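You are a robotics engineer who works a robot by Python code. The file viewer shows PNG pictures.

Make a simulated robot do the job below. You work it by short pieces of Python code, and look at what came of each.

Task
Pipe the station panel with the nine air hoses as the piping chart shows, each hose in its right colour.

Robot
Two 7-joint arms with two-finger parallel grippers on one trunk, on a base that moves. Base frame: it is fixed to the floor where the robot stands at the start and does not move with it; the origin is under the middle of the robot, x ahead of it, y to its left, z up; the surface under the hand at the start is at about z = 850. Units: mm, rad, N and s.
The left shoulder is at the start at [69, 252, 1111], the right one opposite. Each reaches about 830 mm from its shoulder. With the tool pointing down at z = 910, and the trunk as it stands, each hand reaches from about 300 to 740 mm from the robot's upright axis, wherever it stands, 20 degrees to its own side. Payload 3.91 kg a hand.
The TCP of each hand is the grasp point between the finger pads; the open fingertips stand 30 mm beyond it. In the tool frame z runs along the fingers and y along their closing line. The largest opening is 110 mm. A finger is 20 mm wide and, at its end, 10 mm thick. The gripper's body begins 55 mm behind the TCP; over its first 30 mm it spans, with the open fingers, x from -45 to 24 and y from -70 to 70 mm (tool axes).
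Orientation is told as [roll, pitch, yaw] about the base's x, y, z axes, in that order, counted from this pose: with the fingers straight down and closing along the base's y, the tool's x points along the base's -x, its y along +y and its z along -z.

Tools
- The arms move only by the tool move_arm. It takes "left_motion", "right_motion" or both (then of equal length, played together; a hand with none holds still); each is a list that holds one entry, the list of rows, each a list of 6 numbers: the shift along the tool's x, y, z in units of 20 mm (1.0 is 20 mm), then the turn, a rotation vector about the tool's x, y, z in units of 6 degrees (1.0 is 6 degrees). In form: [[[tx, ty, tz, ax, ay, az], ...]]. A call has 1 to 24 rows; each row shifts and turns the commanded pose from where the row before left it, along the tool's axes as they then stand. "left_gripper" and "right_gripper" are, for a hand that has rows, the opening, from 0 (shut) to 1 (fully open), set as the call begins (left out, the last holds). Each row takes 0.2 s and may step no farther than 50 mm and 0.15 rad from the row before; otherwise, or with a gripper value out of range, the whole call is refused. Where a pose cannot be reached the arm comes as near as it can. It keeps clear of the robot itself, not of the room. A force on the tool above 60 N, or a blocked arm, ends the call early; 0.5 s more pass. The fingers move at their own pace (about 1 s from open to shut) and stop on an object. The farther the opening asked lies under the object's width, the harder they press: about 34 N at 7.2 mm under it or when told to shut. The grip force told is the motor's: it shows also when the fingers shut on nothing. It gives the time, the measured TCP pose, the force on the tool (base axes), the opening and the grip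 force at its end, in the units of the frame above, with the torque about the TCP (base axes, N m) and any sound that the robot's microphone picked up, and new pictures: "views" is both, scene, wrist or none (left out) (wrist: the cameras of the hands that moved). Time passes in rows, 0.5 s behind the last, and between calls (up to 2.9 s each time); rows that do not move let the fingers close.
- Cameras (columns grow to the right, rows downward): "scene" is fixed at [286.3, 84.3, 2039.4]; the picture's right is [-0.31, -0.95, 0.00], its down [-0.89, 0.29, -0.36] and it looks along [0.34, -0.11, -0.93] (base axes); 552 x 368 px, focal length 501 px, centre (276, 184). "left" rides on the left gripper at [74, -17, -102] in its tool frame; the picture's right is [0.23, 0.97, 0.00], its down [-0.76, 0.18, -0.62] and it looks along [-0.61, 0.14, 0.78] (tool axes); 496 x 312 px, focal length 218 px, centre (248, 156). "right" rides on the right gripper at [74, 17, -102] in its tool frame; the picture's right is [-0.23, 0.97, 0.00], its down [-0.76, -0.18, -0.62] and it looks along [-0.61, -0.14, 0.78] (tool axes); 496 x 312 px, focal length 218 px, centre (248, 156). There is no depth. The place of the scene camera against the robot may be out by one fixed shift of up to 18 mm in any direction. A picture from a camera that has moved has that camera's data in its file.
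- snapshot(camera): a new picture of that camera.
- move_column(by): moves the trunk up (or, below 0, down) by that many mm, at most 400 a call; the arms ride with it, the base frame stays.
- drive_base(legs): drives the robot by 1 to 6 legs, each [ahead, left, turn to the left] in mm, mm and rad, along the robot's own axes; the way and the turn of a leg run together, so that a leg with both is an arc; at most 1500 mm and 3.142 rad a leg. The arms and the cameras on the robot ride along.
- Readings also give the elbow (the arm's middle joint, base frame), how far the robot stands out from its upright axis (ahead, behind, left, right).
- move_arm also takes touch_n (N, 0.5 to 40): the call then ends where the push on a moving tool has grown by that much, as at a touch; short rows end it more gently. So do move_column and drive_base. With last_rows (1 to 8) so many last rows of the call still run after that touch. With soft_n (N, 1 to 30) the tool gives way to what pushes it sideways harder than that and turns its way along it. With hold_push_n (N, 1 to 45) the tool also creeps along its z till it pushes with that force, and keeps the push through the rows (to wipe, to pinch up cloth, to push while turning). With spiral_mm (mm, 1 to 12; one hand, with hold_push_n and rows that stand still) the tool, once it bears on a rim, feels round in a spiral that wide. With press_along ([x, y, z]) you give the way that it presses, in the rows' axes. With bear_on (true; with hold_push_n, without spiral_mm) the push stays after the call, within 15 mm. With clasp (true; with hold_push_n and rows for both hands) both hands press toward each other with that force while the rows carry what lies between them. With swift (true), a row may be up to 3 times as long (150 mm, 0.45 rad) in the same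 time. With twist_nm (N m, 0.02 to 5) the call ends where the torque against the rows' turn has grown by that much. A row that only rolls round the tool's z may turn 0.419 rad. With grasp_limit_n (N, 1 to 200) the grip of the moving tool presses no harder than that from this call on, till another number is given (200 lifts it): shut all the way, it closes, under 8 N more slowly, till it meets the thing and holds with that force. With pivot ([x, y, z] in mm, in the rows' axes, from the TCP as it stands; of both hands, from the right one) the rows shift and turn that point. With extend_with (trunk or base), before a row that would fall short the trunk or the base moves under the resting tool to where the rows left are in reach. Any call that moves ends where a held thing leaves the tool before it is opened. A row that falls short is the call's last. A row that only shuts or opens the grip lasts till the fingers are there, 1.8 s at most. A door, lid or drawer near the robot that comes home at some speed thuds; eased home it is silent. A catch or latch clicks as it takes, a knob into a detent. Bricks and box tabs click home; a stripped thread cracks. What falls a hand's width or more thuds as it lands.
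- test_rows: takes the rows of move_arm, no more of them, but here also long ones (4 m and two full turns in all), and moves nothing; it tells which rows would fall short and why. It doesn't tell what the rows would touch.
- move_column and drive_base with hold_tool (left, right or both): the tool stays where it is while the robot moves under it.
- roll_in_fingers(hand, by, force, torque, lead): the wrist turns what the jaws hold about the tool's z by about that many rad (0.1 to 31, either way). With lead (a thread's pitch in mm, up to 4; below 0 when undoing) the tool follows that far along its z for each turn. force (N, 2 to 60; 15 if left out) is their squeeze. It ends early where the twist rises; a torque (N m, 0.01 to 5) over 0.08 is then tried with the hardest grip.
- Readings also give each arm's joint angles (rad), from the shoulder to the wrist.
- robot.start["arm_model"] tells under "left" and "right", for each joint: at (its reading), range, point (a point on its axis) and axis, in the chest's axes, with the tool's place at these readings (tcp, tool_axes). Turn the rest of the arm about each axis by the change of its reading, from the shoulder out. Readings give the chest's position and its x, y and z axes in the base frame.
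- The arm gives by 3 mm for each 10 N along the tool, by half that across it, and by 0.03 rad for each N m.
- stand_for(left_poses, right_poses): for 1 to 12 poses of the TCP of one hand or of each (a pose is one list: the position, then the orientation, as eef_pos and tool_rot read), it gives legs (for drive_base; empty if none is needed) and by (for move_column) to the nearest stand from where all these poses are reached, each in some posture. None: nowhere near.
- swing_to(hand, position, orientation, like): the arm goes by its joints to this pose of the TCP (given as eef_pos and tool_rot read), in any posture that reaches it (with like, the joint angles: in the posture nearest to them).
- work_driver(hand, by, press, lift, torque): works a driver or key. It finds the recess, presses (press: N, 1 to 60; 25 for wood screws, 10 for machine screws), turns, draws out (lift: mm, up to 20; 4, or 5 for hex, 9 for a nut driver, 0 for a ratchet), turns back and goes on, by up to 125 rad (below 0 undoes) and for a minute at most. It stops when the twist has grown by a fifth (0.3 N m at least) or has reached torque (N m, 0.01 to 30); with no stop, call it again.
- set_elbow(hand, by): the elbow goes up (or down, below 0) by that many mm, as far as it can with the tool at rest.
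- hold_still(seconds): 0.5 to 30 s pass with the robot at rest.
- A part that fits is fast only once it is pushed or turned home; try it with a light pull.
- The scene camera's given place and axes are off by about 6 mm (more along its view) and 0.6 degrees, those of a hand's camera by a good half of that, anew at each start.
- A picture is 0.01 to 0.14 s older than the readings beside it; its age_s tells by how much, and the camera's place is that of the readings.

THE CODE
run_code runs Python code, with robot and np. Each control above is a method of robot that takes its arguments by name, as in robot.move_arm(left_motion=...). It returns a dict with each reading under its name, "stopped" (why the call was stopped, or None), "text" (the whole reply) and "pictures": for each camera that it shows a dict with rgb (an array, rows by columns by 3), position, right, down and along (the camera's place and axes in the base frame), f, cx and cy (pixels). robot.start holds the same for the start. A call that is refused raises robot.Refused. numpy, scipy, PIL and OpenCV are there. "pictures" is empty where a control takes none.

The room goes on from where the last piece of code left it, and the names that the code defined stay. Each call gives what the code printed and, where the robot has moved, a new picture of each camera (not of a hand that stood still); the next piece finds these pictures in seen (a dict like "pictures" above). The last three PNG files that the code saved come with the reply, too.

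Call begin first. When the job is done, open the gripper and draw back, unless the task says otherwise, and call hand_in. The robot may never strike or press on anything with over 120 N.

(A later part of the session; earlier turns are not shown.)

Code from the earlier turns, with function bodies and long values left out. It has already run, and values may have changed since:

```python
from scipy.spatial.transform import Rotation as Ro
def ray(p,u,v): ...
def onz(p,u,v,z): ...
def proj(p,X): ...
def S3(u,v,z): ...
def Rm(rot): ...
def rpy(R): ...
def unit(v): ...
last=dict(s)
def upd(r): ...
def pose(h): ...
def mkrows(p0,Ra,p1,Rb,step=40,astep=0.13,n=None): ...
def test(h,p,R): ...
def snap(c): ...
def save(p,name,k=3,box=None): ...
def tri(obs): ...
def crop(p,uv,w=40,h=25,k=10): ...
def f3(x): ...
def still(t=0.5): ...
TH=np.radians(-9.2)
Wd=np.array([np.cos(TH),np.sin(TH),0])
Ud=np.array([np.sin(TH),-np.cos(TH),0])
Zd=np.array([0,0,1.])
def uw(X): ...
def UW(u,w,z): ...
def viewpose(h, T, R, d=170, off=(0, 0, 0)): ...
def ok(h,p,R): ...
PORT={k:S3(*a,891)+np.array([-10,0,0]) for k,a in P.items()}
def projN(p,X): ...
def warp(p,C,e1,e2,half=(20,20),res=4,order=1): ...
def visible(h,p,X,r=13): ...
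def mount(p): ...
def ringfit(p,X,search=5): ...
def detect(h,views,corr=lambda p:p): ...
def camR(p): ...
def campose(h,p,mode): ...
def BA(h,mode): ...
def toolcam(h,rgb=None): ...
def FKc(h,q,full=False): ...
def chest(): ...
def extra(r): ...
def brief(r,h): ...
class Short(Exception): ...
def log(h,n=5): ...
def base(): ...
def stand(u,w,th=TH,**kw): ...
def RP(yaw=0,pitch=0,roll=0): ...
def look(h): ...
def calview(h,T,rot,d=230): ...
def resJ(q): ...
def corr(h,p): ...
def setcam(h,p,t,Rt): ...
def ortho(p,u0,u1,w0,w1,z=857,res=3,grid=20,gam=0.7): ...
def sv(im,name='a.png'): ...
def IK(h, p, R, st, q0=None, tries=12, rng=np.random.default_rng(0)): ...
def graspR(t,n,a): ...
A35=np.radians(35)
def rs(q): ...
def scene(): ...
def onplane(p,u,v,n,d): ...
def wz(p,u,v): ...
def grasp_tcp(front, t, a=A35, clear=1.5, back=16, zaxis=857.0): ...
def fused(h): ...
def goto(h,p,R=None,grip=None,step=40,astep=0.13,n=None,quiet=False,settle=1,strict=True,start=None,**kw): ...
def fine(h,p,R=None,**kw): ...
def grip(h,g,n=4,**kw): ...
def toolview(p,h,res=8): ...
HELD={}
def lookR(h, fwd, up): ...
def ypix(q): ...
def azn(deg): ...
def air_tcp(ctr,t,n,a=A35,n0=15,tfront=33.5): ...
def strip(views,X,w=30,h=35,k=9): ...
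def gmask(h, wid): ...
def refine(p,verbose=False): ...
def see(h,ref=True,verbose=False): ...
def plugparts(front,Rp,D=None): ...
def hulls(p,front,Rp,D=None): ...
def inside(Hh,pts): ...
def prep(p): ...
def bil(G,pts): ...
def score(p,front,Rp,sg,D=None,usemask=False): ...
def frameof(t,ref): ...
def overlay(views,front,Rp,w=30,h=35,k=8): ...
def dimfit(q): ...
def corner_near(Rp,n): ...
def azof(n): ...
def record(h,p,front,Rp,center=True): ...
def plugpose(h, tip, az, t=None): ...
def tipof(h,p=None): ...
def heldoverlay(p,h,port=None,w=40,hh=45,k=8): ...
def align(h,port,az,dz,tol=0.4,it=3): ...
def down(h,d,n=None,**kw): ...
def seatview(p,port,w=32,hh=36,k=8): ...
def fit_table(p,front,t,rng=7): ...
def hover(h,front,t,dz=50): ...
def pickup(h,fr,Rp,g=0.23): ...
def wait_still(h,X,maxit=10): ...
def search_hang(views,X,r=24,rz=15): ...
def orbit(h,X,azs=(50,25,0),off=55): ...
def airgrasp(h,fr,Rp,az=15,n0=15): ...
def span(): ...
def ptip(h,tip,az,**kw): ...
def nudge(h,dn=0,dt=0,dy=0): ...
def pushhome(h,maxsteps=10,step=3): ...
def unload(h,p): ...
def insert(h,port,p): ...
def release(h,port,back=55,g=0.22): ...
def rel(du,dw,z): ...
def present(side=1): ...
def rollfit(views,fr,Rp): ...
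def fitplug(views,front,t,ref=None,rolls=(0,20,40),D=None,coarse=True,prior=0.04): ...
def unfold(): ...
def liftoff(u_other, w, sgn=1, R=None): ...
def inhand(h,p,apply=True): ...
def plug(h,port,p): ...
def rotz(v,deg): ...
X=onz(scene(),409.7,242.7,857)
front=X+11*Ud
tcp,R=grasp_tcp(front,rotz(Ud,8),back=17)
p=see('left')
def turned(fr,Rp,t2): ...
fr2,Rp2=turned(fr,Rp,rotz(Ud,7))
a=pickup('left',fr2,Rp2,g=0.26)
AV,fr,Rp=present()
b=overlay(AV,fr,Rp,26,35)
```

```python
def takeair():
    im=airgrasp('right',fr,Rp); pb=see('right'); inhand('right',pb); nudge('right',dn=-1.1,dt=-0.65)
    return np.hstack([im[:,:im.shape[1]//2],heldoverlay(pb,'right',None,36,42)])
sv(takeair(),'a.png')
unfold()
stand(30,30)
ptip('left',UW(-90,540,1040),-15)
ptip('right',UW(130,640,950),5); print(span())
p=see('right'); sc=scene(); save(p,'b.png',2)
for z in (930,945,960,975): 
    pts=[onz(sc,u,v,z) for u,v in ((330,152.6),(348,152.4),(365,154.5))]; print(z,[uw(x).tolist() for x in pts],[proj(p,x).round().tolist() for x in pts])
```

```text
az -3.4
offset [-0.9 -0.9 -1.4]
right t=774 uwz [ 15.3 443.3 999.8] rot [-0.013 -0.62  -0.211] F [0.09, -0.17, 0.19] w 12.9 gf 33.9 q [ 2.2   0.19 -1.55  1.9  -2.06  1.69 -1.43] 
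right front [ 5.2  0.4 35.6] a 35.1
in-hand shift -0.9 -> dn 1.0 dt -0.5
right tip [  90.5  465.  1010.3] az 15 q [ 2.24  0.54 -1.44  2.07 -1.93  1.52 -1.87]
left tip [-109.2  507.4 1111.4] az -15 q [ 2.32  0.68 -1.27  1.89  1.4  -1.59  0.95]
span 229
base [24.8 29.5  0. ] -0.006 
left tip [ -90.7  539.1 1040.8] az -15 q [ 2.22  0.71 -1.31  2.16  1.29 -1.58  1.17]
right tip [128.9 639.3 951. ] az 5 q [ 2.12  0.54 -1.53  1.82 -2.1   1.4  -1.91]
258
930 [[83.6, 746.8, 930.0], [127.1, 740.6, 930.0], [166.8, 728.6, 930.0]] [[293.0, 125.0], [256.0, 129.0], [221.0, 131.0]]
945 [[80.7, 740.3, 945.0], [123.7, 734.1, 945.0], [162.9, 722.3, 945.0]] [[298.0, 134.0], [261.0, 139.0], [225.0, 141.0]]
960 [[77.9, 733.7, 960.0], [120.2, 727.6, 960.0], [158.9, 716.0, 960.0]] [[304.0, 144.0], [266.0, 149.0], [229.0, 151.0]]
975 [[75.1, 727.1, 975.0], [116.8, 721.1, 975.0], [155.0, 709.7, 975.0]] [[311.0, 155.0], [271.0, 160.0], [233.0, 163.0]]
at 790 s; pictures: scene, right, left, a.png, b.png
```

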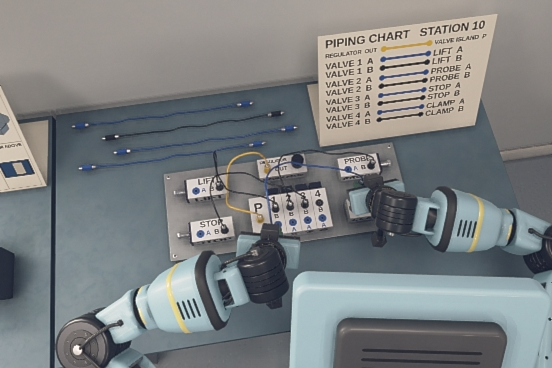

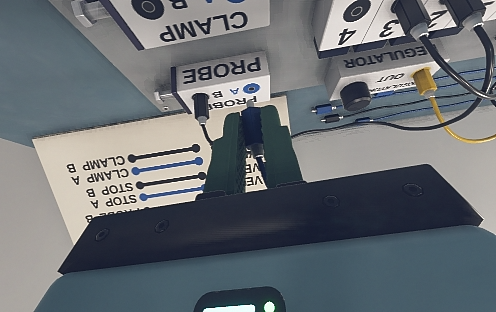

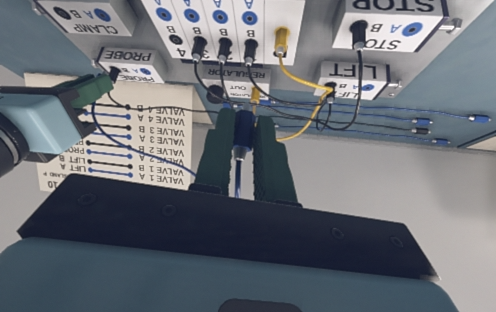

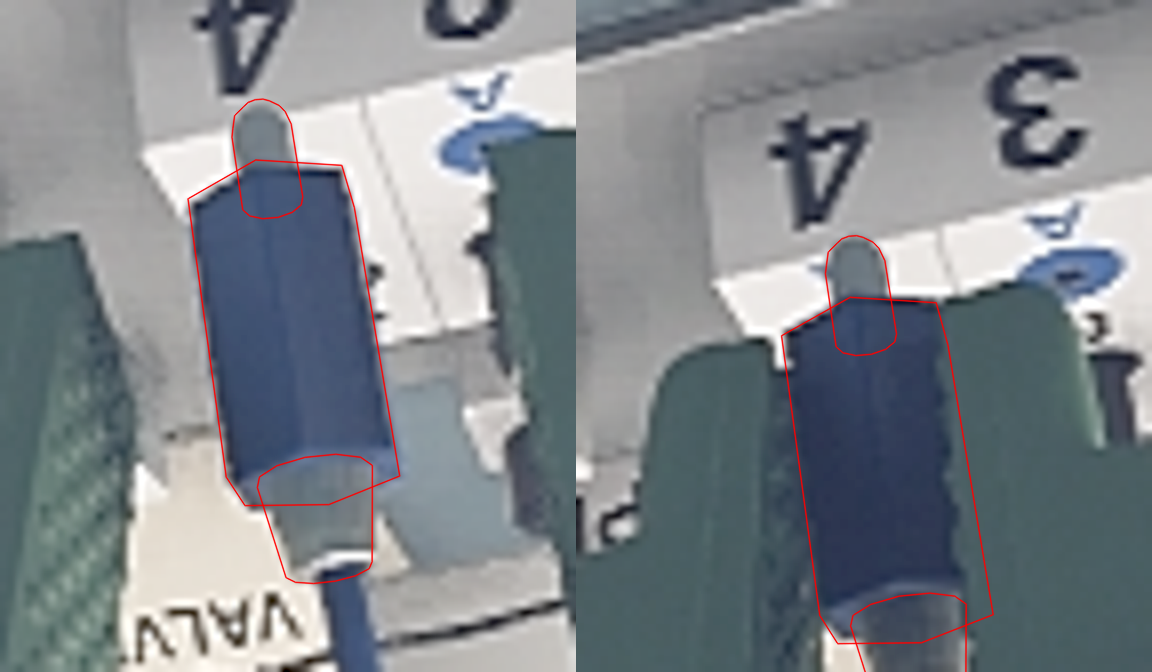

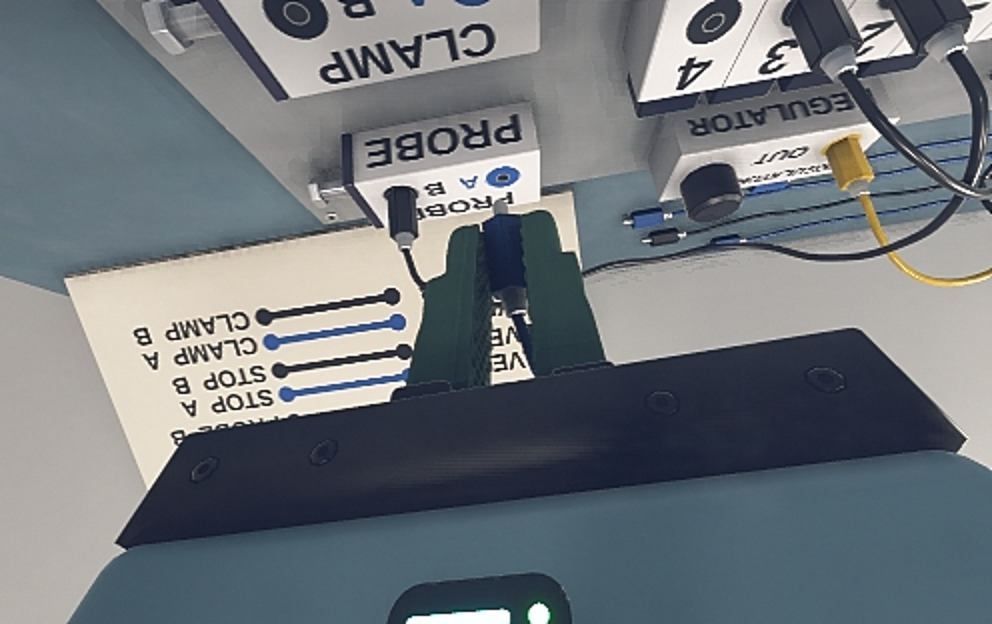

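```python
ptip('left',UW(-45,560,1020),-10); print(span())
ptip('right',PORT['probeA']+[0,0,0]-Wd*25+[0,0,18],3); print(span())
ptip('right',PORT['probeA']+[0,0,10],3)
p=align('right','probeA',3,3,tol=0.35,it=4); a0=heldoverlay(p,'right','probeA',32,36,7)
a=plug('right','probeA',p); sv(np.hstack([a0,a]))
```

```text
left tip [ -45.4  559.2 1018.5] az -10 q [ 2.2   0.54 -1.39  2.05  1.19 -1.6   1.3 ]
203
right tip [129.2 686.4 911.2] az 3 q [ 2.05  0.46 -1.56  1.6  -2.14  1.3  -1.98]
241
right tip [124.1 712.4 901.1] az 3 q [ 2.03  0.41 -1.57  1.48 -2.14  1.25 -2.04]
tip error u,w,z [-0.2  0.1 -1.2]
  d 4.501594873276304 tip [125.9 712.4 891.5] F [ 0.4 -2.8  2.1] w 12.9 []
  d 3 tip [125.9 712.5 890.4] F [ 0.5 -1.2  4. ] w 12.9 []
  d 3 tip [125.6 712.7 888.7] F [ 0.7 -3.5  7.3] w 12.9 []
  d 3 tip [126.4 712.8 887.9] F [ 1.7 -1.  10.3] w 12.9 []
  d 3 tip [125.4 711.6 883.7] F [ 2.4 -3.7  8.8] w 12.9 ['heard: snap']
  d 3 tip [125.5 712.3 883.7] F [ 1.6 -1.4 13.2] w 12.9 []
  d -4.8375 tip [125.7 712.5 883.7] F [ 2.4 -3.5  5. ] w 12.9 []
  d -1.1385 tip [125.8 712.5 883.7] F [ 1.7 -1.1  3.8] w 12.9 []
  d -0.5985 tip [126.  712.4 883.3] F [ 1.6 -3.5  1.7] w 12.9 []
probeA snap
at 812 s; pictures: scene, right, left, a.png
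```

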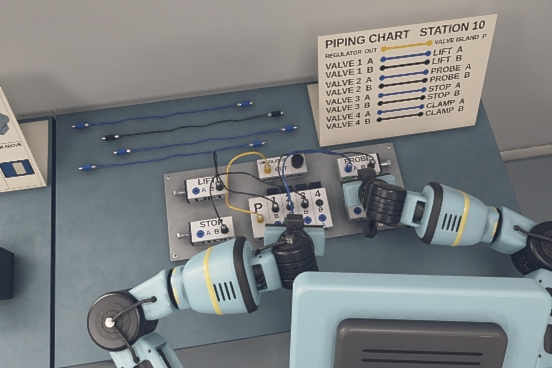

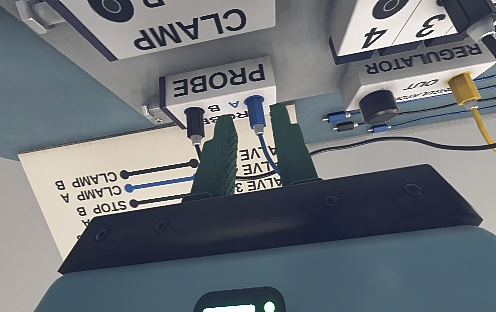

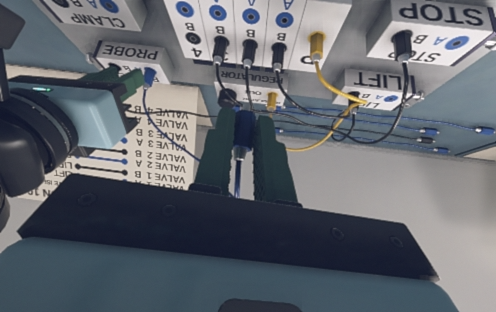

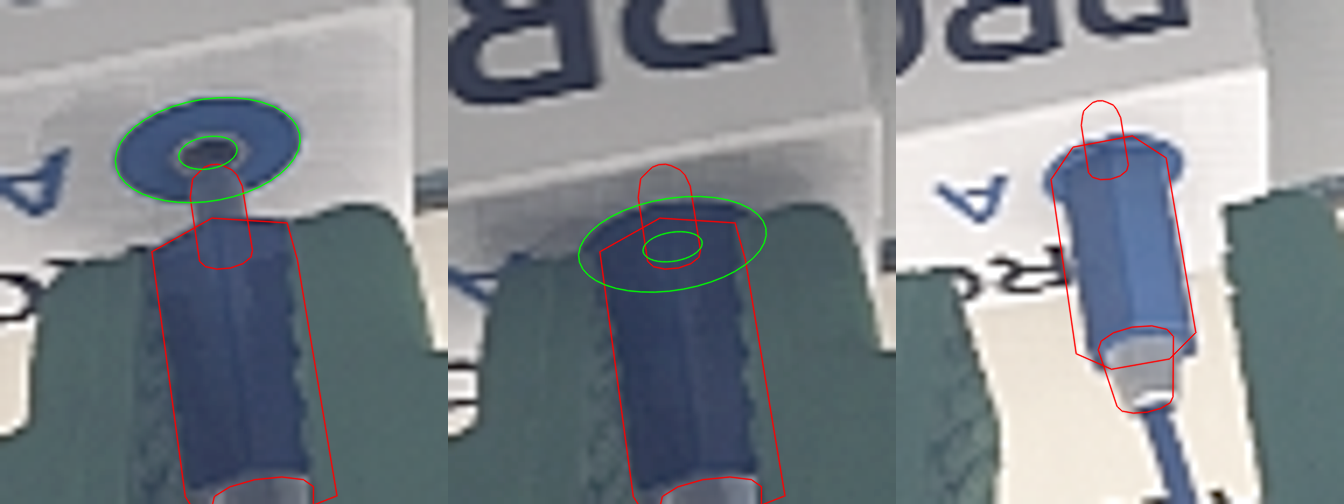

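```python
goto('right',UW(170,560,1000),step=20,settle=0,quiet=True)
goto('right',rel(330,450,1060),step=35,quiet=True)
ptip('left',PORT['2A']-Wd*12+[0,0,40],0)
p=align('left','2A',0,3,tol=0.35,it=4); a0=heldoverlay(p,'left','2A',32,36,7)
a=plug('left','2A',p); sv(np.hstack([a0,a]))
goto('left',UW(-50,480,1000),step=20,settle=0,quiet=True)
goto('left',rel(-330,450,1060),step=35,quiet=True)
still(2); save(scene(),'b.png',5,(160,120,420,280))
```

```text
left tip [-32.6 587.6 931.2] az 0 q [ 2.05  0.44 -1.52  1.95  0.96 -1.58  1.5 ]
tip error u,w,z [0.2 0.2 0.6]
  d 6.257074965494098 tip [-33.7 599.9 890.7] F [1.4 1.4 0.6] w 14.6 []
  d 3 tip [-33.6 599.8 888.8] F [2.9 2.  2.8] w 14.6 []
  d 3 tip [-33.6 599.9 887.1] F [2.6 2.1 5.6] w 14.6 []
  d 3 tip [-33.6 600.  886.1] F [ 2.1 -0.1  8.8] w 14.6 []
  d 3 tip [-33.5 600.  885. ] F [ 1.3 -0.2 12. ] w 14.6 []
  d 3 tip [-33.6 599.9 881.1] F [ 0.2  0.3 10.6] w 14.6 ['heard: snap']
  d 3 tip [-33.6 600.  881.1] F [-0.1  1.7 16.6] w 14.6 []
  d -6.358499999999999 tip [-33.6 599.9 881.1] F [3.  2.7 4.8] w 14.6 []
  d -1.035 tip [-33.6 599.9 881.1] F [3.2 2.3 3.2] w 14.6 []
2A snap
at 840 s; pictures: scene, right, left, a.png, b.png
```

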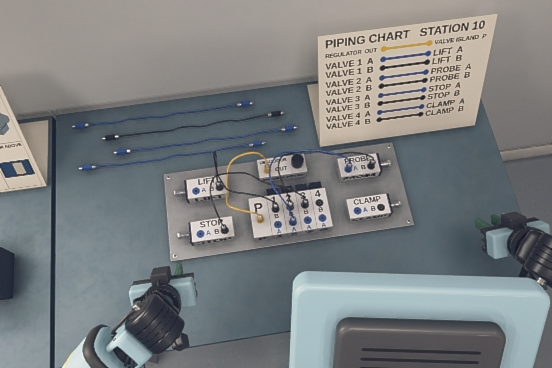

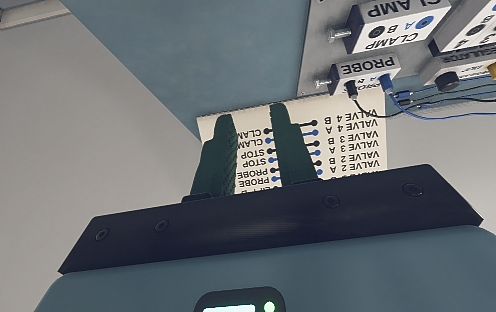

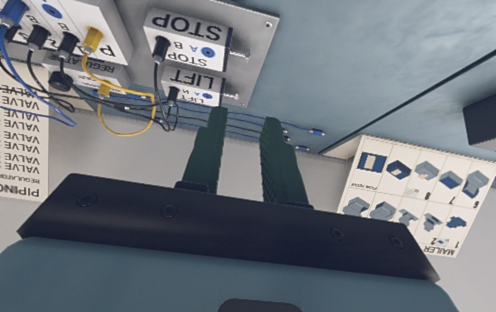

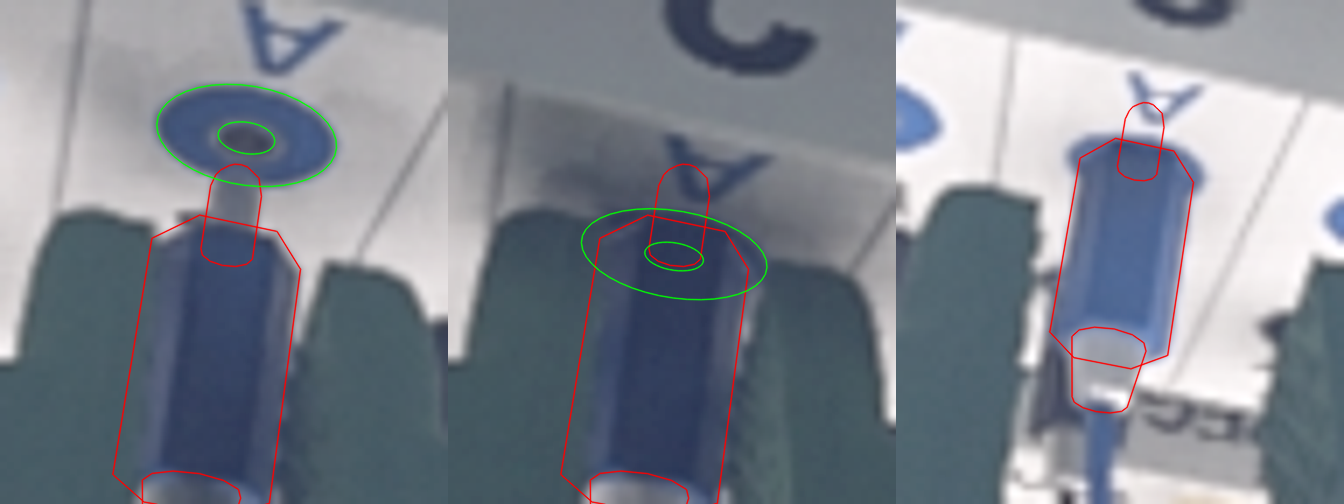

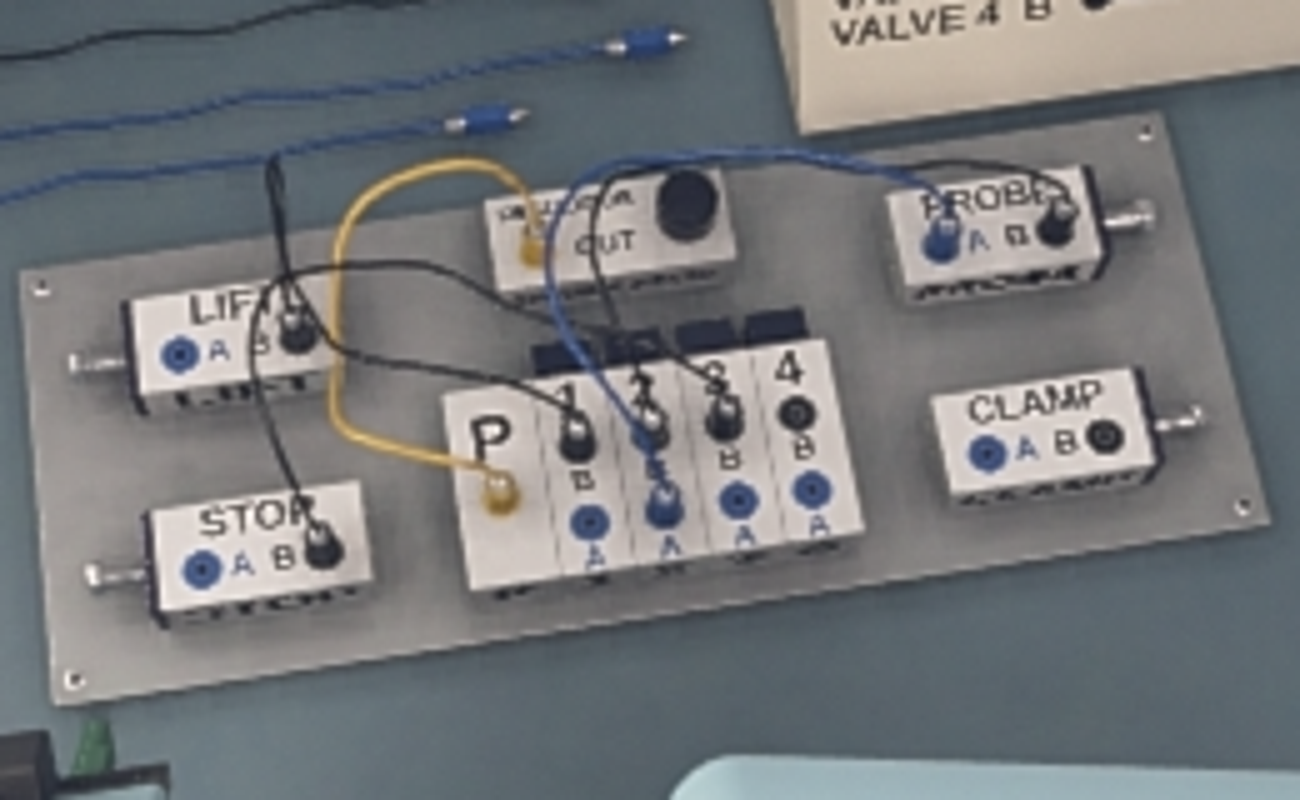

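```python
sc=scene()
FAR={k:onz(sc,f3(u),f3(v),857) for k,(u,v) in {'b1':(240,377),'k1':(330,412),'b2':(366,455),'b3':(260,503)}.items()}
for k,X in FAR.items():
    print(k,uw(X))
    tcp,R=grasp_tcp(X-13*Ud,-Ud,back=17)
    for st in [(-100,255),(-170,255),(-250,255)]:
        o=IK('left',tcp+[0,0,0],R,(*st,TH),q0=[1.9,0.4,-1.5,0.9,1.2,-1.5,-0.7],tries=1); print('  ',st,o)
print(test('right',rel(450,330,1080),graspR(-Zd,azn(-10),A35))['text'])
```

```text
b1 [-544.6  960.   857. ]
   (-100, 255) []
   (-170, 255) []
   (-250, 255) []
k1 [-467.1  912.9  857. ]
   (-100, 255) [(0.17939104447675192, array([ 1.97,  0.3 , -1.82,  0.86,  0.88, -1.83, -1.01]), array([-421.5,  645.7, 1068.1]))]
   (-170, 255) [(0.13761944822514627, array([ 1.97,  0.14, -1.85,  0.75,  0.93, -1.87, -0.97]), array([-436.6,  652.9, 1065.7]))]
   (-250, 255) [(0.11389780172718789, array([ 1.88, -0.14, -1.62,  0.41,  0.69, -1.89, -1.07]), array([-424.7,  641.2, 1045. ]))]
b2 [-437.7  866.3  857. ]
   (-100, 255) [(0.13450325918797335, array([ 2.1 ,  0.35, -2.03,  1.18,  1.12, -1.87, -0.75]), array([-440.2,  643.7, 1103.2]))]
   (-170, 255) [(0.10697768807388863, array([ 2.1 ,  0.18, -2.06,  1.08,  1.22, -1.9 , -0.7 ]), array([-453.1,  654.5, 1102.8]))]
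   (-250, 255) [(0.05531456246404742, array([ 2.04, -0.04, -2.03,  0.86,  1.24, -1.95, -0.73]), array([-460.7,  653.2, 1086.6]))]
b3 [-529.5  834.8  857. ]
   (-100, 255) [(0.142231471018347, array([ 2.09,  0.63, -1.99,  1.4 ,  0.98, -1.86, -0.78]), array([-524.7,  606.5, 1102.9]))]
   (-170, 255) [(0.12794751720763653, array([ 2.15,  0.46, -2.08,  1.38,  1.14, -1.88, -0.66]), array([-544.9,  631.8, 1117.2]))]
   (-250, 255) [(0.11300725974724046, array([ 2.16,  0.25, -2.13,  1.29,  1.3 , -1.89, -0.58]), array([-559.4,  650.6, 1123. ]))]
every row is in reach
at 840 s; pictures: scene
```

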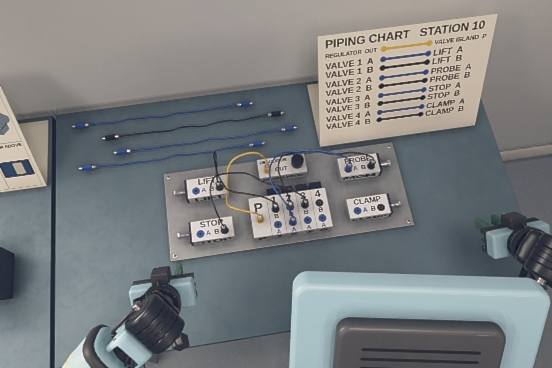

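```python
goto('right',rel(450,330,1080),graspR(-Zd,azn(-10),A35),quiet=True)
goto('left',rel(-380,450,1080),quiet=True)
stand(-80,252)
def hoverfar(X,yaw=-7,dz=50):
    t=rotz(-Ud,yaw); front=X-13*Ud
    tcp,R=grasp_tcp(front,t,back=17)
    mid=(UW(-480,740,1030),graspR(rotz(-Ud,-35),-Zd,np.radians(60)))
    for T in (mid,(tcp+[0,0,dz+40],R),(tcp+[0,0,dz],R)):
        tt=test('left',*T)['text']
        if not tt.startswith('every'): print(tt); raise Short('hover')
        goto('left',*T,grip=0.5,step=25,astep=0.1)
    still(); p=see('left'); fr,Rp=fit_table(p,front,-Ud); return p,fr,Rp
print(uw(rotz(-Ud,-7)*100))
p,fr,Rp=hoverfar(FAR['k1']); sv(overlay([p],fr,Rp,40,40)); print(uw(np.array(last['left_elbow'])))
```

```text
base [-78.3 245.5   0. ] -0.0 
[-99.3  12.2   0. ]
left t=851 uwz [-480.4  740.4 1031.7] rot [ 1.00e-03  5.24e-01 -2.34e+00] F [0.05, -0.15, -0.1] w 55.4 gf 0.0 q [ 2.22  1.16 -1.45  2.06  1.22 -1.89 -1.39] 
left t=853 uwz [-445.8  910.2  965.7] rot [-0.004  0.955 -1.859] F [0.5, -0.3, 0.4] w 55.4 gf 0.0 q [ 2.16  0.45 -1.87  1.13  0.93 -1.86 -1.09] 
left t=854 uwz [-446.9  909.1  928.1] rot [-0.003  0.965 -1.858] F [0.2, -0.2, 0.3] w 55.4 gf 0.1 q [ 2.09  0.44 -1.88  1.1   0.9  -1.82 -1.05] 
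table fit [-475.9  911.8  857. ] dir [-100.    -1.5    0. ] score 4.83
[-443.6  634.9 1110.5]
at 855 s; pictures: scene, right, left, a.png
```

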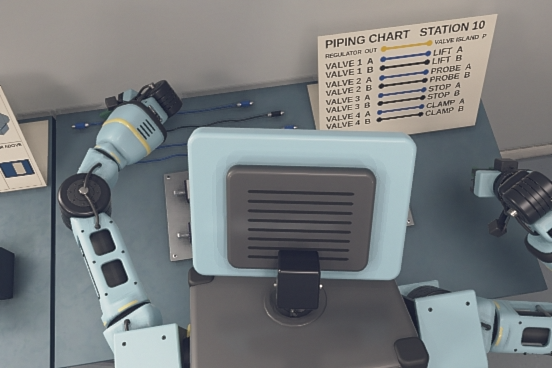

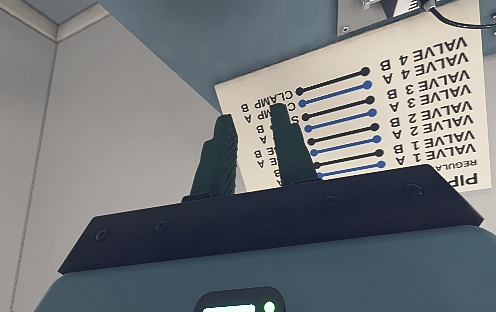

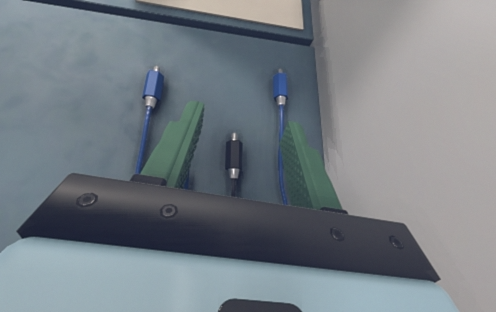

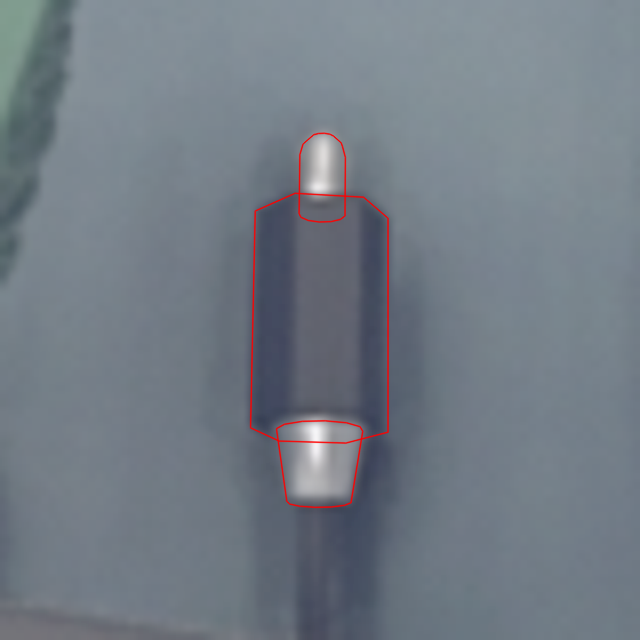

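```python
print('bench back edge',uw(onz(p,322,120,850)),uw(onz(p,315,50,850)))
fr2,Rp2=turned(fr,Rp,rotz(-Ud,-6))
a=pickup('left',fr2,Rp2,g=0.26); sv(a)
Rf=graspR(rotz(-Ud,-15),-Zd,A35)
for T in (UW(-460,905,1020),UW(-480,880,1130)):
    print(test('left',T,Rf)['text']); goto('left',T,Rf,step=20)
```

```text
bench back edge [-511.  1008.2  850. ] [-602.4 1007.6  850. ]
left t=858 uwz [-442.6  909.1  875.1] rot [ 1.000e-03  9.630e-01 -1.838e+00] F [-0.94, -0.12, 2.91] w 14.8 gf 33.9 q [ 1.99  0.39 -1.88  1.01  0.87 -1.77 -1.  ] 
offset from plan [-0.8 -1.2 -1.8]
left front [ 4.   0.2 37. ] a 34.8
left t=859 uwz [-443.8  911.   908.6] rot [-0.002  0.958 -1.839] F [-0.2, 0.5, 0.3] w 14.8 gf 33.9 q [ 2.06  0.41 -1.88  1.06  0.9  -1.8  -1.03] 
every row is in reach
left t=861 uwz [-460.6  906.4 1021.1] rot [-1.00e-03  9.62e-01 -1.99e+00] F [0.4, -0.1, -0.4] w 14.8 gf 33.8 q [ 2.25  0.56 -1.84  1.3   0.88 -1.85 -1.21] 
every row is in reach
left t=863 uwz [-479.4  879.7 1128.8] rot [-1.00e-03  9.59e-01 -2.00e+00] F [-0.9, -0.7, 0.2] w 14.8 gf 34.0 q [ 2.5   0.63 -1.88  1.38  1.   -1.93 -1.33]
at 863 s; pictures: scene, left, a.png
```

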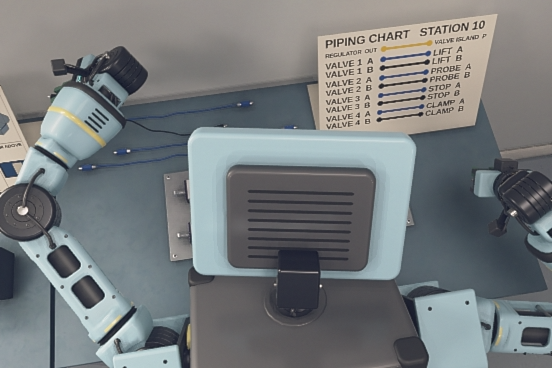

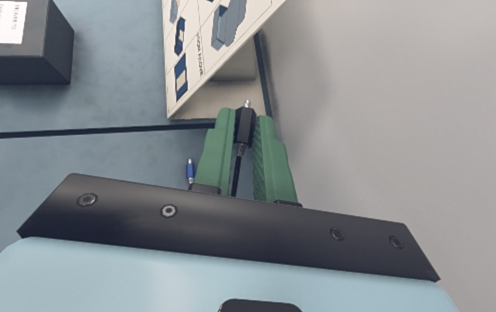

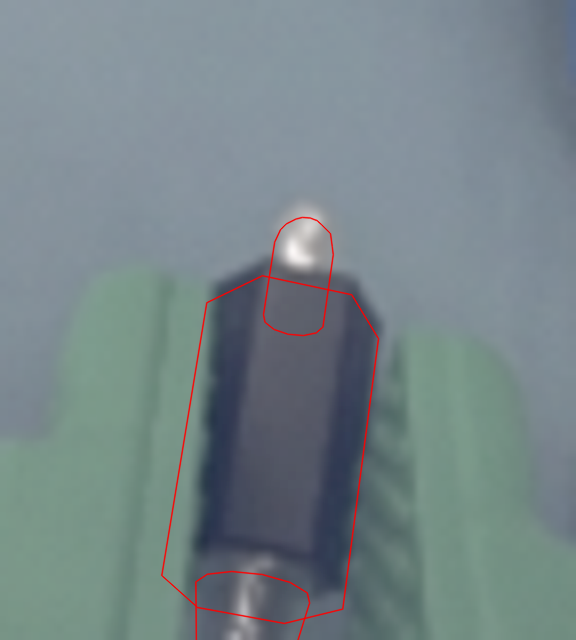

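```python
def inhand(h,p,apply=True,vn=1.0**2,vt=0.5**2):
    H=HELD[h]; tc=toolcam(h,p['rgb']); tc['h']=h; tc['wid']=p['wid']+2; prep(tc)
    t=H['t']; n=np.array([-t[2],0,t[0]]); r=unit(H['front']-tc['position']); 
    a=unit(t-r*(t@r)); kn,kt=n@a,t@a
    ss=np.arange(-2.5,2.51,0.1); sc=[score(tc,H['front']+a*s_,H['Rp'],0.6,None,True) for s_ in ss]; s0=ss[int(np.argmax(sc))]
    den=kn*kn*vn+kt*kt*vt; dn,dt=s0*kn*vn/den,s0*kt*vt/den
    print('in-hand shift %.1f -> dn %.1f dt %.1f'%(s0,dn,dt))
    if apply: nudge(h,dn,dt)
p=see('left'); inhand('left',p,vn=0.6**2,vt=0.7**2); sv(heldoverlay(see('left'),'left',None,30,36))
def tryseq(h,Ts,**kw):
    for T in Ts:
        tt=test(h,*T)['text']
        if not tt.startswith('every'): print(tt); raise Short('seq')
        goto(h,*T,**kw)
Rf=graspR(rotz(-Ud,-40),-Zd,A35)
tryseq('left',[(UW(-490,880,1250),Rf),(UW(-495,850,1330),Rf),(UW(-495,820,1380),Rf)],step=12,astep=0.08)
```

```text
in-hand shift 1.4 -> dn -0.5 dt 1.3
left t=866 uwz [-489.9  879.5 1251.9] rot [ 0.003  0.963 -2.427] F [0.5, 0.3, -0.4] w 14.8 gf 33.5 q [ 2.73  0.74 -1.82  1.44  1.04 -1.72 -1.79] 
left t=868 uwz [-495.5  849.5 1330.3] rot [ 0.003  0.963 -2.425] F [-0.4, 0.0, -0.1] w 14.8 gf 34.0 q [ 2.83  0.71 -1.75  1.33  1.07 -1.8  -1.94] 
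left t=870 uwz [-493.7  820.3 1380.2] rot [-0.01   0.958 -2.436] F [-0.1, -0.2, -0.7] w 14.8 gf 34.4 q [ 2.93  0.68 -1.75  1.26  1.11 -1.86 -2.04]
at 870 s; pictures: scene, left, a.png
```

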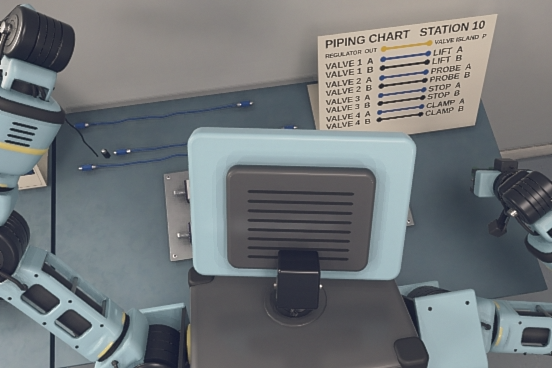

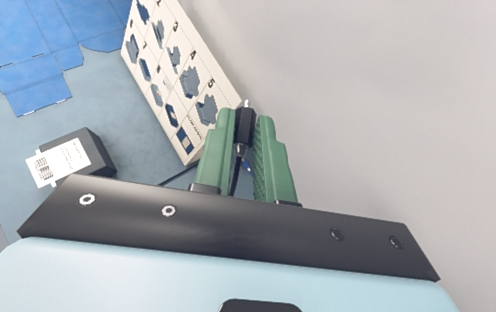

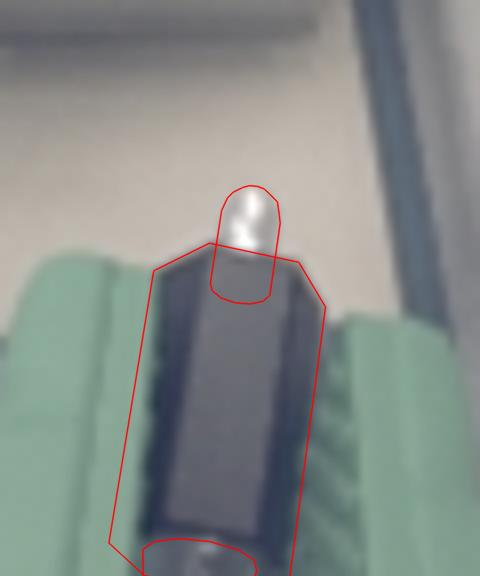

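```python
stand(-78,-60)
def tiltR(az,tilt):
    # hand yawed so that it points along az, pitched forward by 'tilt' from vertical (35 deg = plug tip straight down)
    return graspR(-Zd,azn(az),np.radians(tilt))
def reorient():
    tryseq('left',[(rel(-400,540,1360),tiltR(-130,-25)),(rel(-380,520,1320),tiltR(-90,5)),(rel(-300,530,1310),tiltR(-40,35))],step=10,astep=0.07)
reorient(); still(3); save(scene(),'a.png',2)
```

```text
base [-82.6 -50.8   0. ] -0.007 
left hand would fall short: row 11, 12 (row 11: joint 1, 6 at its end (1 is at the shoulder); short by 4.0 mm and 0.035 rad; another posture of the arm reaches the last pose; with extend_with the robot looks for a place from which the rows are in reach)
Traceback (most recent call last):
  File "code84", line 8, in <module>
    reorient(); still(3); save(scene(),'a.png',2)
    ~~~~~~~~^^
  File "code84", line 7, in reorient
    tryseq('left',[(rel(-400,540,1360),tiltR(-130,-25)),(rel(-380,520,1320),tiltR(-90,5)),(rel(-300,530,1310),tiltR(-40,35))],step=10,astep=0.07)
    ~~~~~~^^^^^^^^^^^^^^^^^^^^^^^^^^^^^^^^^^^^^^^^^^^^^^^^^^^^^^^^^^^^^^^^^^^^^^^^^^^^^^^^^^^^^^^^^^^^^^^^^^^^^^^^^^^^^^^^^^^^^^^^^^^^^^^^^^^^^^^
  File "code83", line 14, in tryseq
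    if not tt.startswith('every'): print(tt); raise Short('seq')
                                              ^^^^^^^^^^^^^^^^^^
Short: seq
at 877 s; pictures: scene, right, left
```

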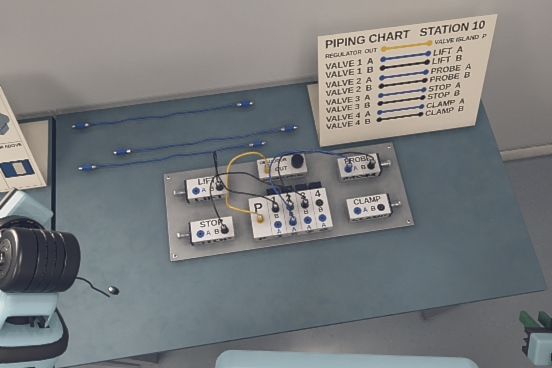

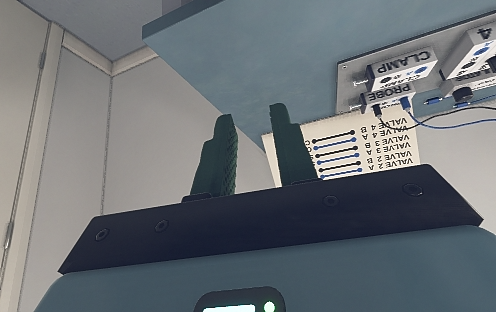

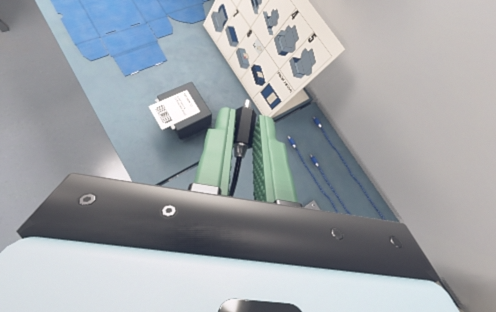

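```python
def reorient():
    tryseq('left',[(rel(-400,560,1370),graspR(rotz(-Ud,-15),Wd-Zd,A35)),(rel(-340,560,1350),graspR(-Ud,Wd,A35)),(rel(-250,550,1330),graspR(-Ud-Zd,Wd,A35)),(rel(-130,530,1310),graspR(-Zd-0.25*Ud,azn(-15),A35))],step=10,astep=0.07)
reorient()
goto('right',rel(200,400,1030),graspR(-Zd,azn(45),A35),grip=1,quiet=True)
still(6); save(scene(),'a.png',2); save(see('right'),'b.png',2)
```

```text
left t=883 uwz [-484.3  510.1 1369.5] rot [ 1.037  0.629 -1.213] F [-0.2, 0.1, -0.2] w 14.8 gf 33.6 q [ 2.87  0.77 -1.67  1.52  0.91 -1.89 -1.09] 
left t=887 uwz [-421.7  509.7 1349.7] rot [ 1.57   0.005 -0.77 ] F [-0.1, -0.2, -0.8] w 14.8 gf 33.8 q [ 2.83  0.68 -1.83  1.76  0.55 -2.01 -0.14] 
left t=890 uwz [-332.   498.9 1330.4] rot [ 0.886 -0.417 -0.622] F [0.7, 0.9, -0.6] w 14.8 gf 34.4 q [ 2.85  0.51 -1.65  1.52  1.22 -2.01  0.43] 
left t=894 uwz [-213.5  480.  1309.3] rot [ 0.274 -0.533 -0.566] F [-0.5, 0.6, -0.4] w 14.8 gf 33.4 q [ 2.73  0.44 -1.37  1.46  1.57 -1.86  0.68] 
right t=895 uwz [ 337.1  289.4 1074.5] rot [-0.003 -0.608 -0.203] F [-0.6, -0.5, 0.2] w 110.0 gf 0.1 q [ 2.32  1.84 -1.25  2.51 -1.56  1.5  -2.42] ['right hand out of reach, approached as far as the arm can: row 2 (row 2: joint 4 at its end (1 is at the shoulder); short by 30.0 mm and 0.105 rad)']
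Traceback (most recent call last):
  File "code85", line 5, in <module>
    goto('right',rel(200,400,1030),graspR(-Zd,azn(45),A35),grip=1,quiet=True)
    ~~~~^^^^^^^^^^^^^^^^^^^^^^^^^^^^^^^^^^^^^^^^^^^^^^^^^^^^^^^^^^^^^^^^^^^^^
  File "code28", line 15, in goto
    if strict and (short or (r['stopped'] and 'touch_n' not in kw)): raise Short('move fell short or stopped')
                                                                     ^^^^^^^^^^^^^^^^^^^^^^^^^^^^^^^^^^^^^^^^^
Short: move fell short or stopped
at 895 s; pictures: scene, right, left
```

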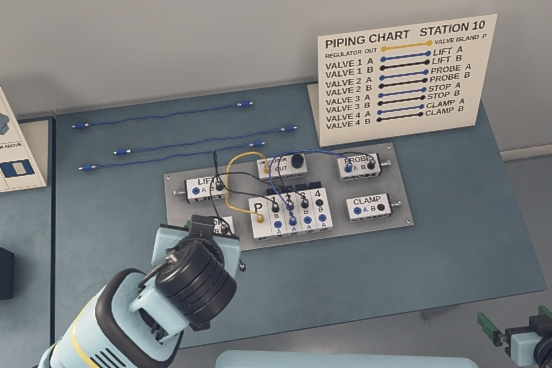

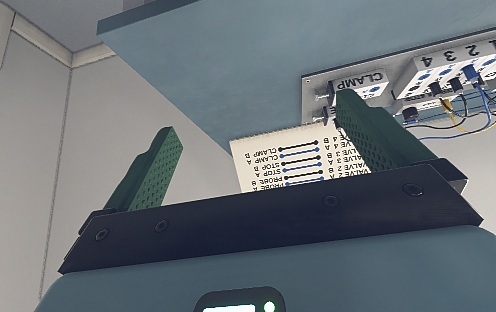

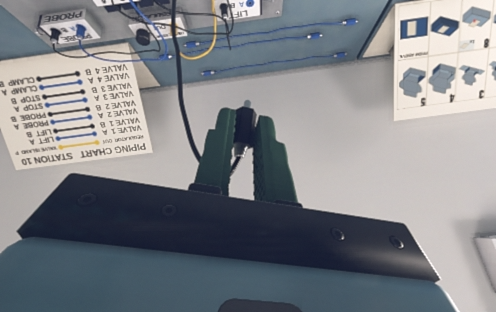

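```python
tryseq('right',[(rel(330,480,1060),graspR(-Zd,azn(10),A35))],quiet=True)
tryseq('left',[(rel(-70,530,1320),graspR(-Zd-0.25*Ud,azn(-15),A35))],step=8)
tryseq('right',[(rel(120,460,1030),graspR(-Zd,azn(45),A35))],quiet=True)
still(10); sc=scene(); p=see('right'); save(sc,'a.png',5,(200,200,340,320)); save(p,'b.png',2)
```

```text
left t=899 uwz [-152.2  479.2 1319.6] rot [ 0.274 -0.533 -0.566] F [0.5, 0.3, -0.1] w 14.8 gf 33.9 q [ 2.74  0.26 -1.35  1.31  1.55 -1.87  0.72]
at 911 s; pictures: scene, right, left, a.png, b.png
```

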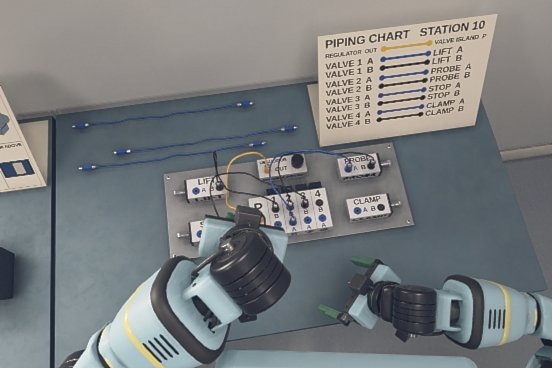

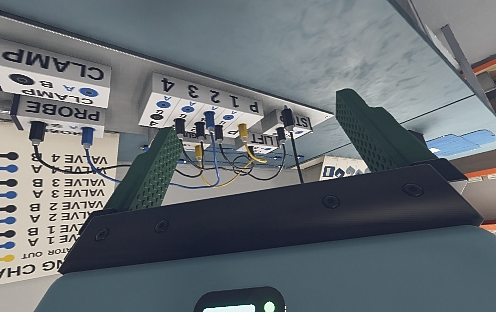

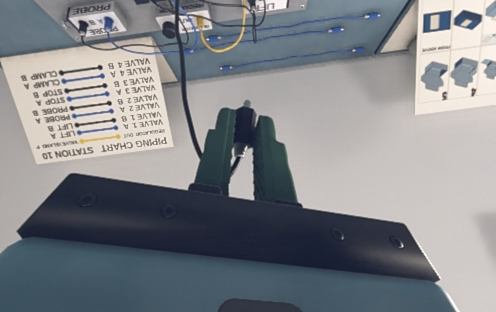

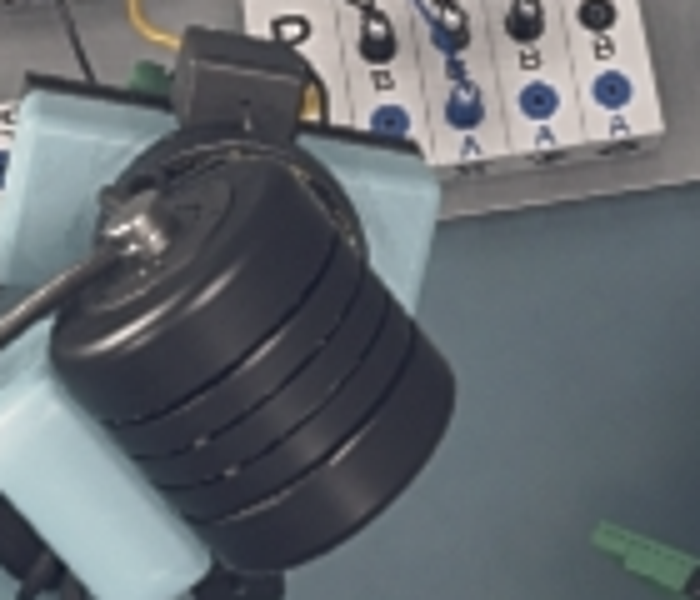

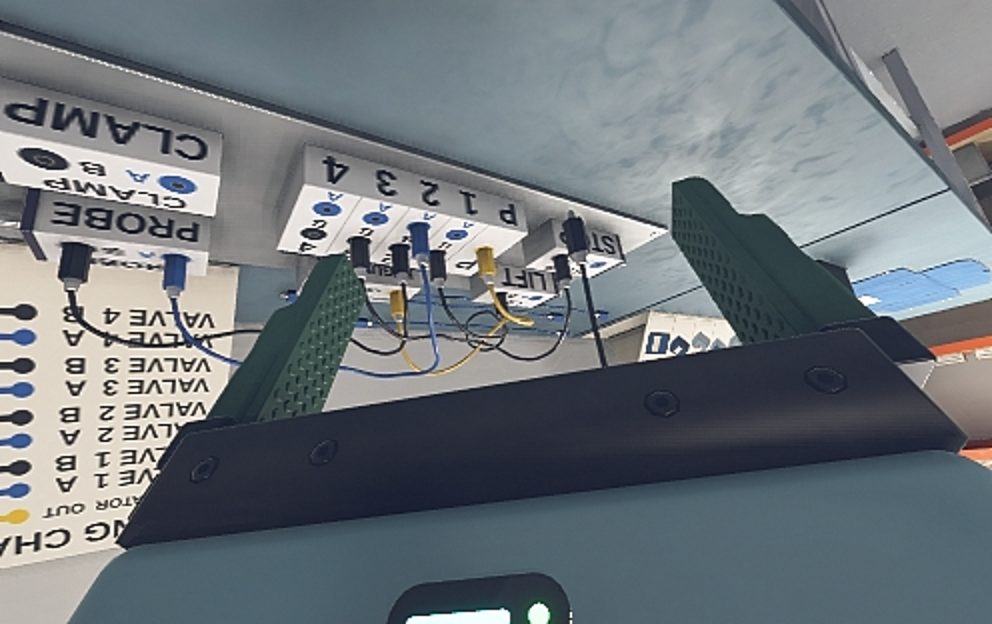

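```python
def cross2(p1,uv1,p2,uv2):
    o1,d1=ray(p1,*uv1); o2,d2=ray(p2,*uv2); t=np.linalg.solve(np.c_[d1[:2],-d2[:2]],(o2-o1)[:2]); return o1+d1*t[0]
pl=see('left',ref=False); Xg=cross2(p,(287.5,117),pl,(179,30)); print(uw(Xg),uw(Xg-fused('left')[0]))
def fithang(Xg,azs=(50,25,0)):
    tcp,R=air_tcp(Xg,-Zd,azn(45)); goto('right',tcp-azn(45)*75,R,grip=1,quiet=True)
    wait_still('right',Xg)
    V=orbit('right',Xg,azs,off=60)
    c=search_hang(V,Xg); fr,Rp,sc_=fitplug(V,c[0]-13*Zd,-Zd); print('hang fit',uw(fr),uw(Rp[:,2]*100),'score %.2f'%sc_,'vs guess',uw(fr+13*Zd-Xg))
    return V,fr,Rp
AV,fr,Rp=fithang(Xg); sv(overlay(AV,fr,Rp,26,35))
```

```text
[-107.6  501.5  932.9] [  44.3   23.  -386.6]
still after 5 [5.9 5.2]
hang fit [-106.   500.4  924.8] [  -1.8    1.7 -100. ] score 6.35 vs guess [ 1.6 -1.1  4.8]
at 942 s; pictures: scene, right, a.png
```

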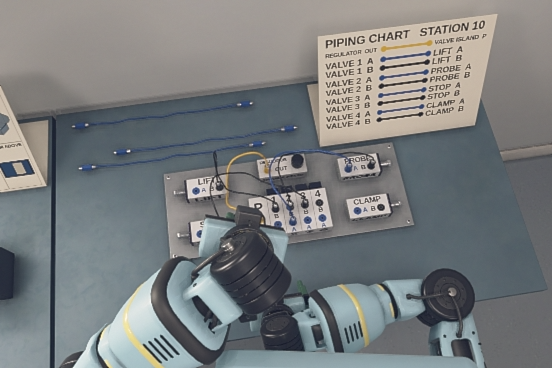

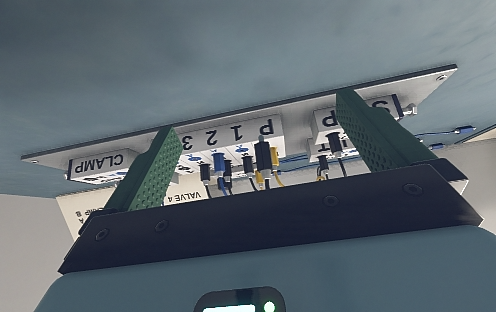

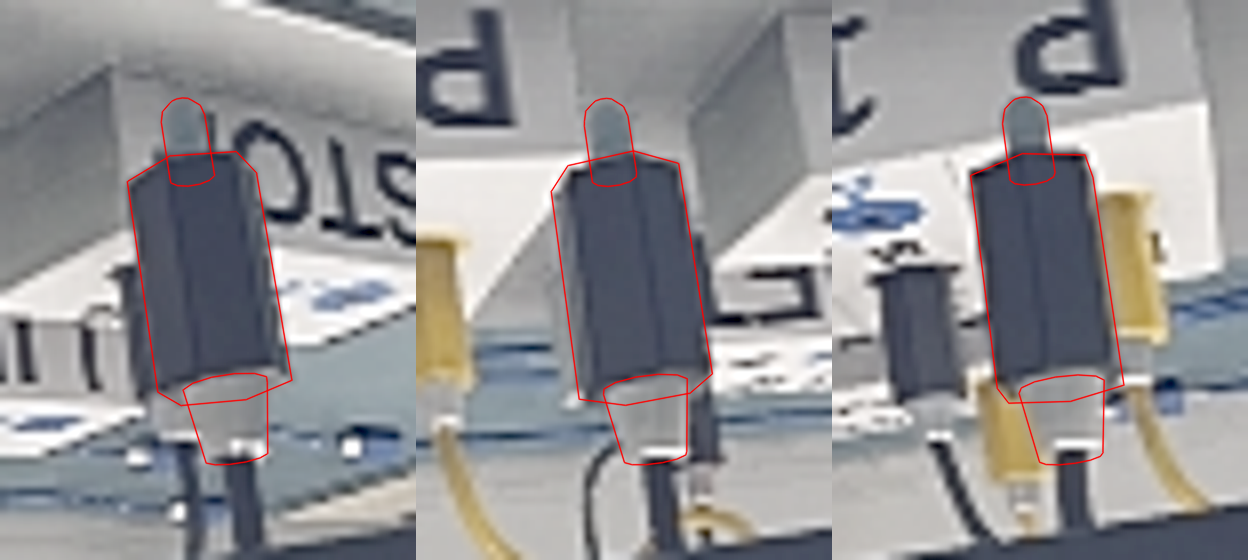

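```python
def takeair():
    im=airgrasp('right',fr,Rp); pb=see('right'); inhand('right',pb); nudge('right',dn=-0.9,dt=-0.3)
    return np.hstack([im[:,:im.shape[1]//2],heldoverlay(pb,'right',None,36,42)])
sv(takeair(),'a.png')
def unfold2():
    ptip('left',rel(-130,545,1190),-15)
    ptip('right',rel(60,517,1000),15)
    ptip('left',rel(-140,545,1070),-15); print('span',span())
unfold2()
stand(115,-20)
stand(115,20)
ptip('right',PORT['clampB']+[0,0,40],12); print(span())
p=align('right','clampB',12,3,tol=0.35,it=4); sv(heldoverlay(p,'right','clampB',26,30,10),'b.png')
```

```text
az 1.1
offset [-0.7 -0.6  0.3]
right t=946 uwz [-105.1  485.4  958.1] rot [ 0.019 -0.632 -0.153] F [-0.09, -0.2, 0.18] w 12.8 gf 33.7 q [ 2.03  0.19 -1.51  1.79 -2.24  1.61 -1.59] 
right front [ 6.6  0.4 36.4] a 35.2
in-hand shift -0.1 -> dn 0.1 dt -0.1
left tip [-214.1  495.2 1190.9] az -15 q [ 2.55  0.62 -1.31  1.74  1.57 -1.66  0.9 ]
right tip [-21.7 466.6 999.3] az 15 q [ 2.13  0.52 -1.36  2.08 -1.99  1.58 -1.88]
left tip [-222.4  492.8 1070. ] az -15 q [ 2.36  0.76 -1.39  2.01  1.4  -1.49  1.02]
span 215
base [125.6 -19.4   0. ] -0.01 
base [110.4  17.9   0. ] -0.003 
right tip [185.2 602.3 932.3] az 12 q [ 2.03  0.51 -1.44  1.9  -2.14  1.44 -1.96]
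257
tip error u,w,z [ 0.4 -0.4 -0.5]
at 961 s; pictures: scene, right, left, a.png, b.png
```

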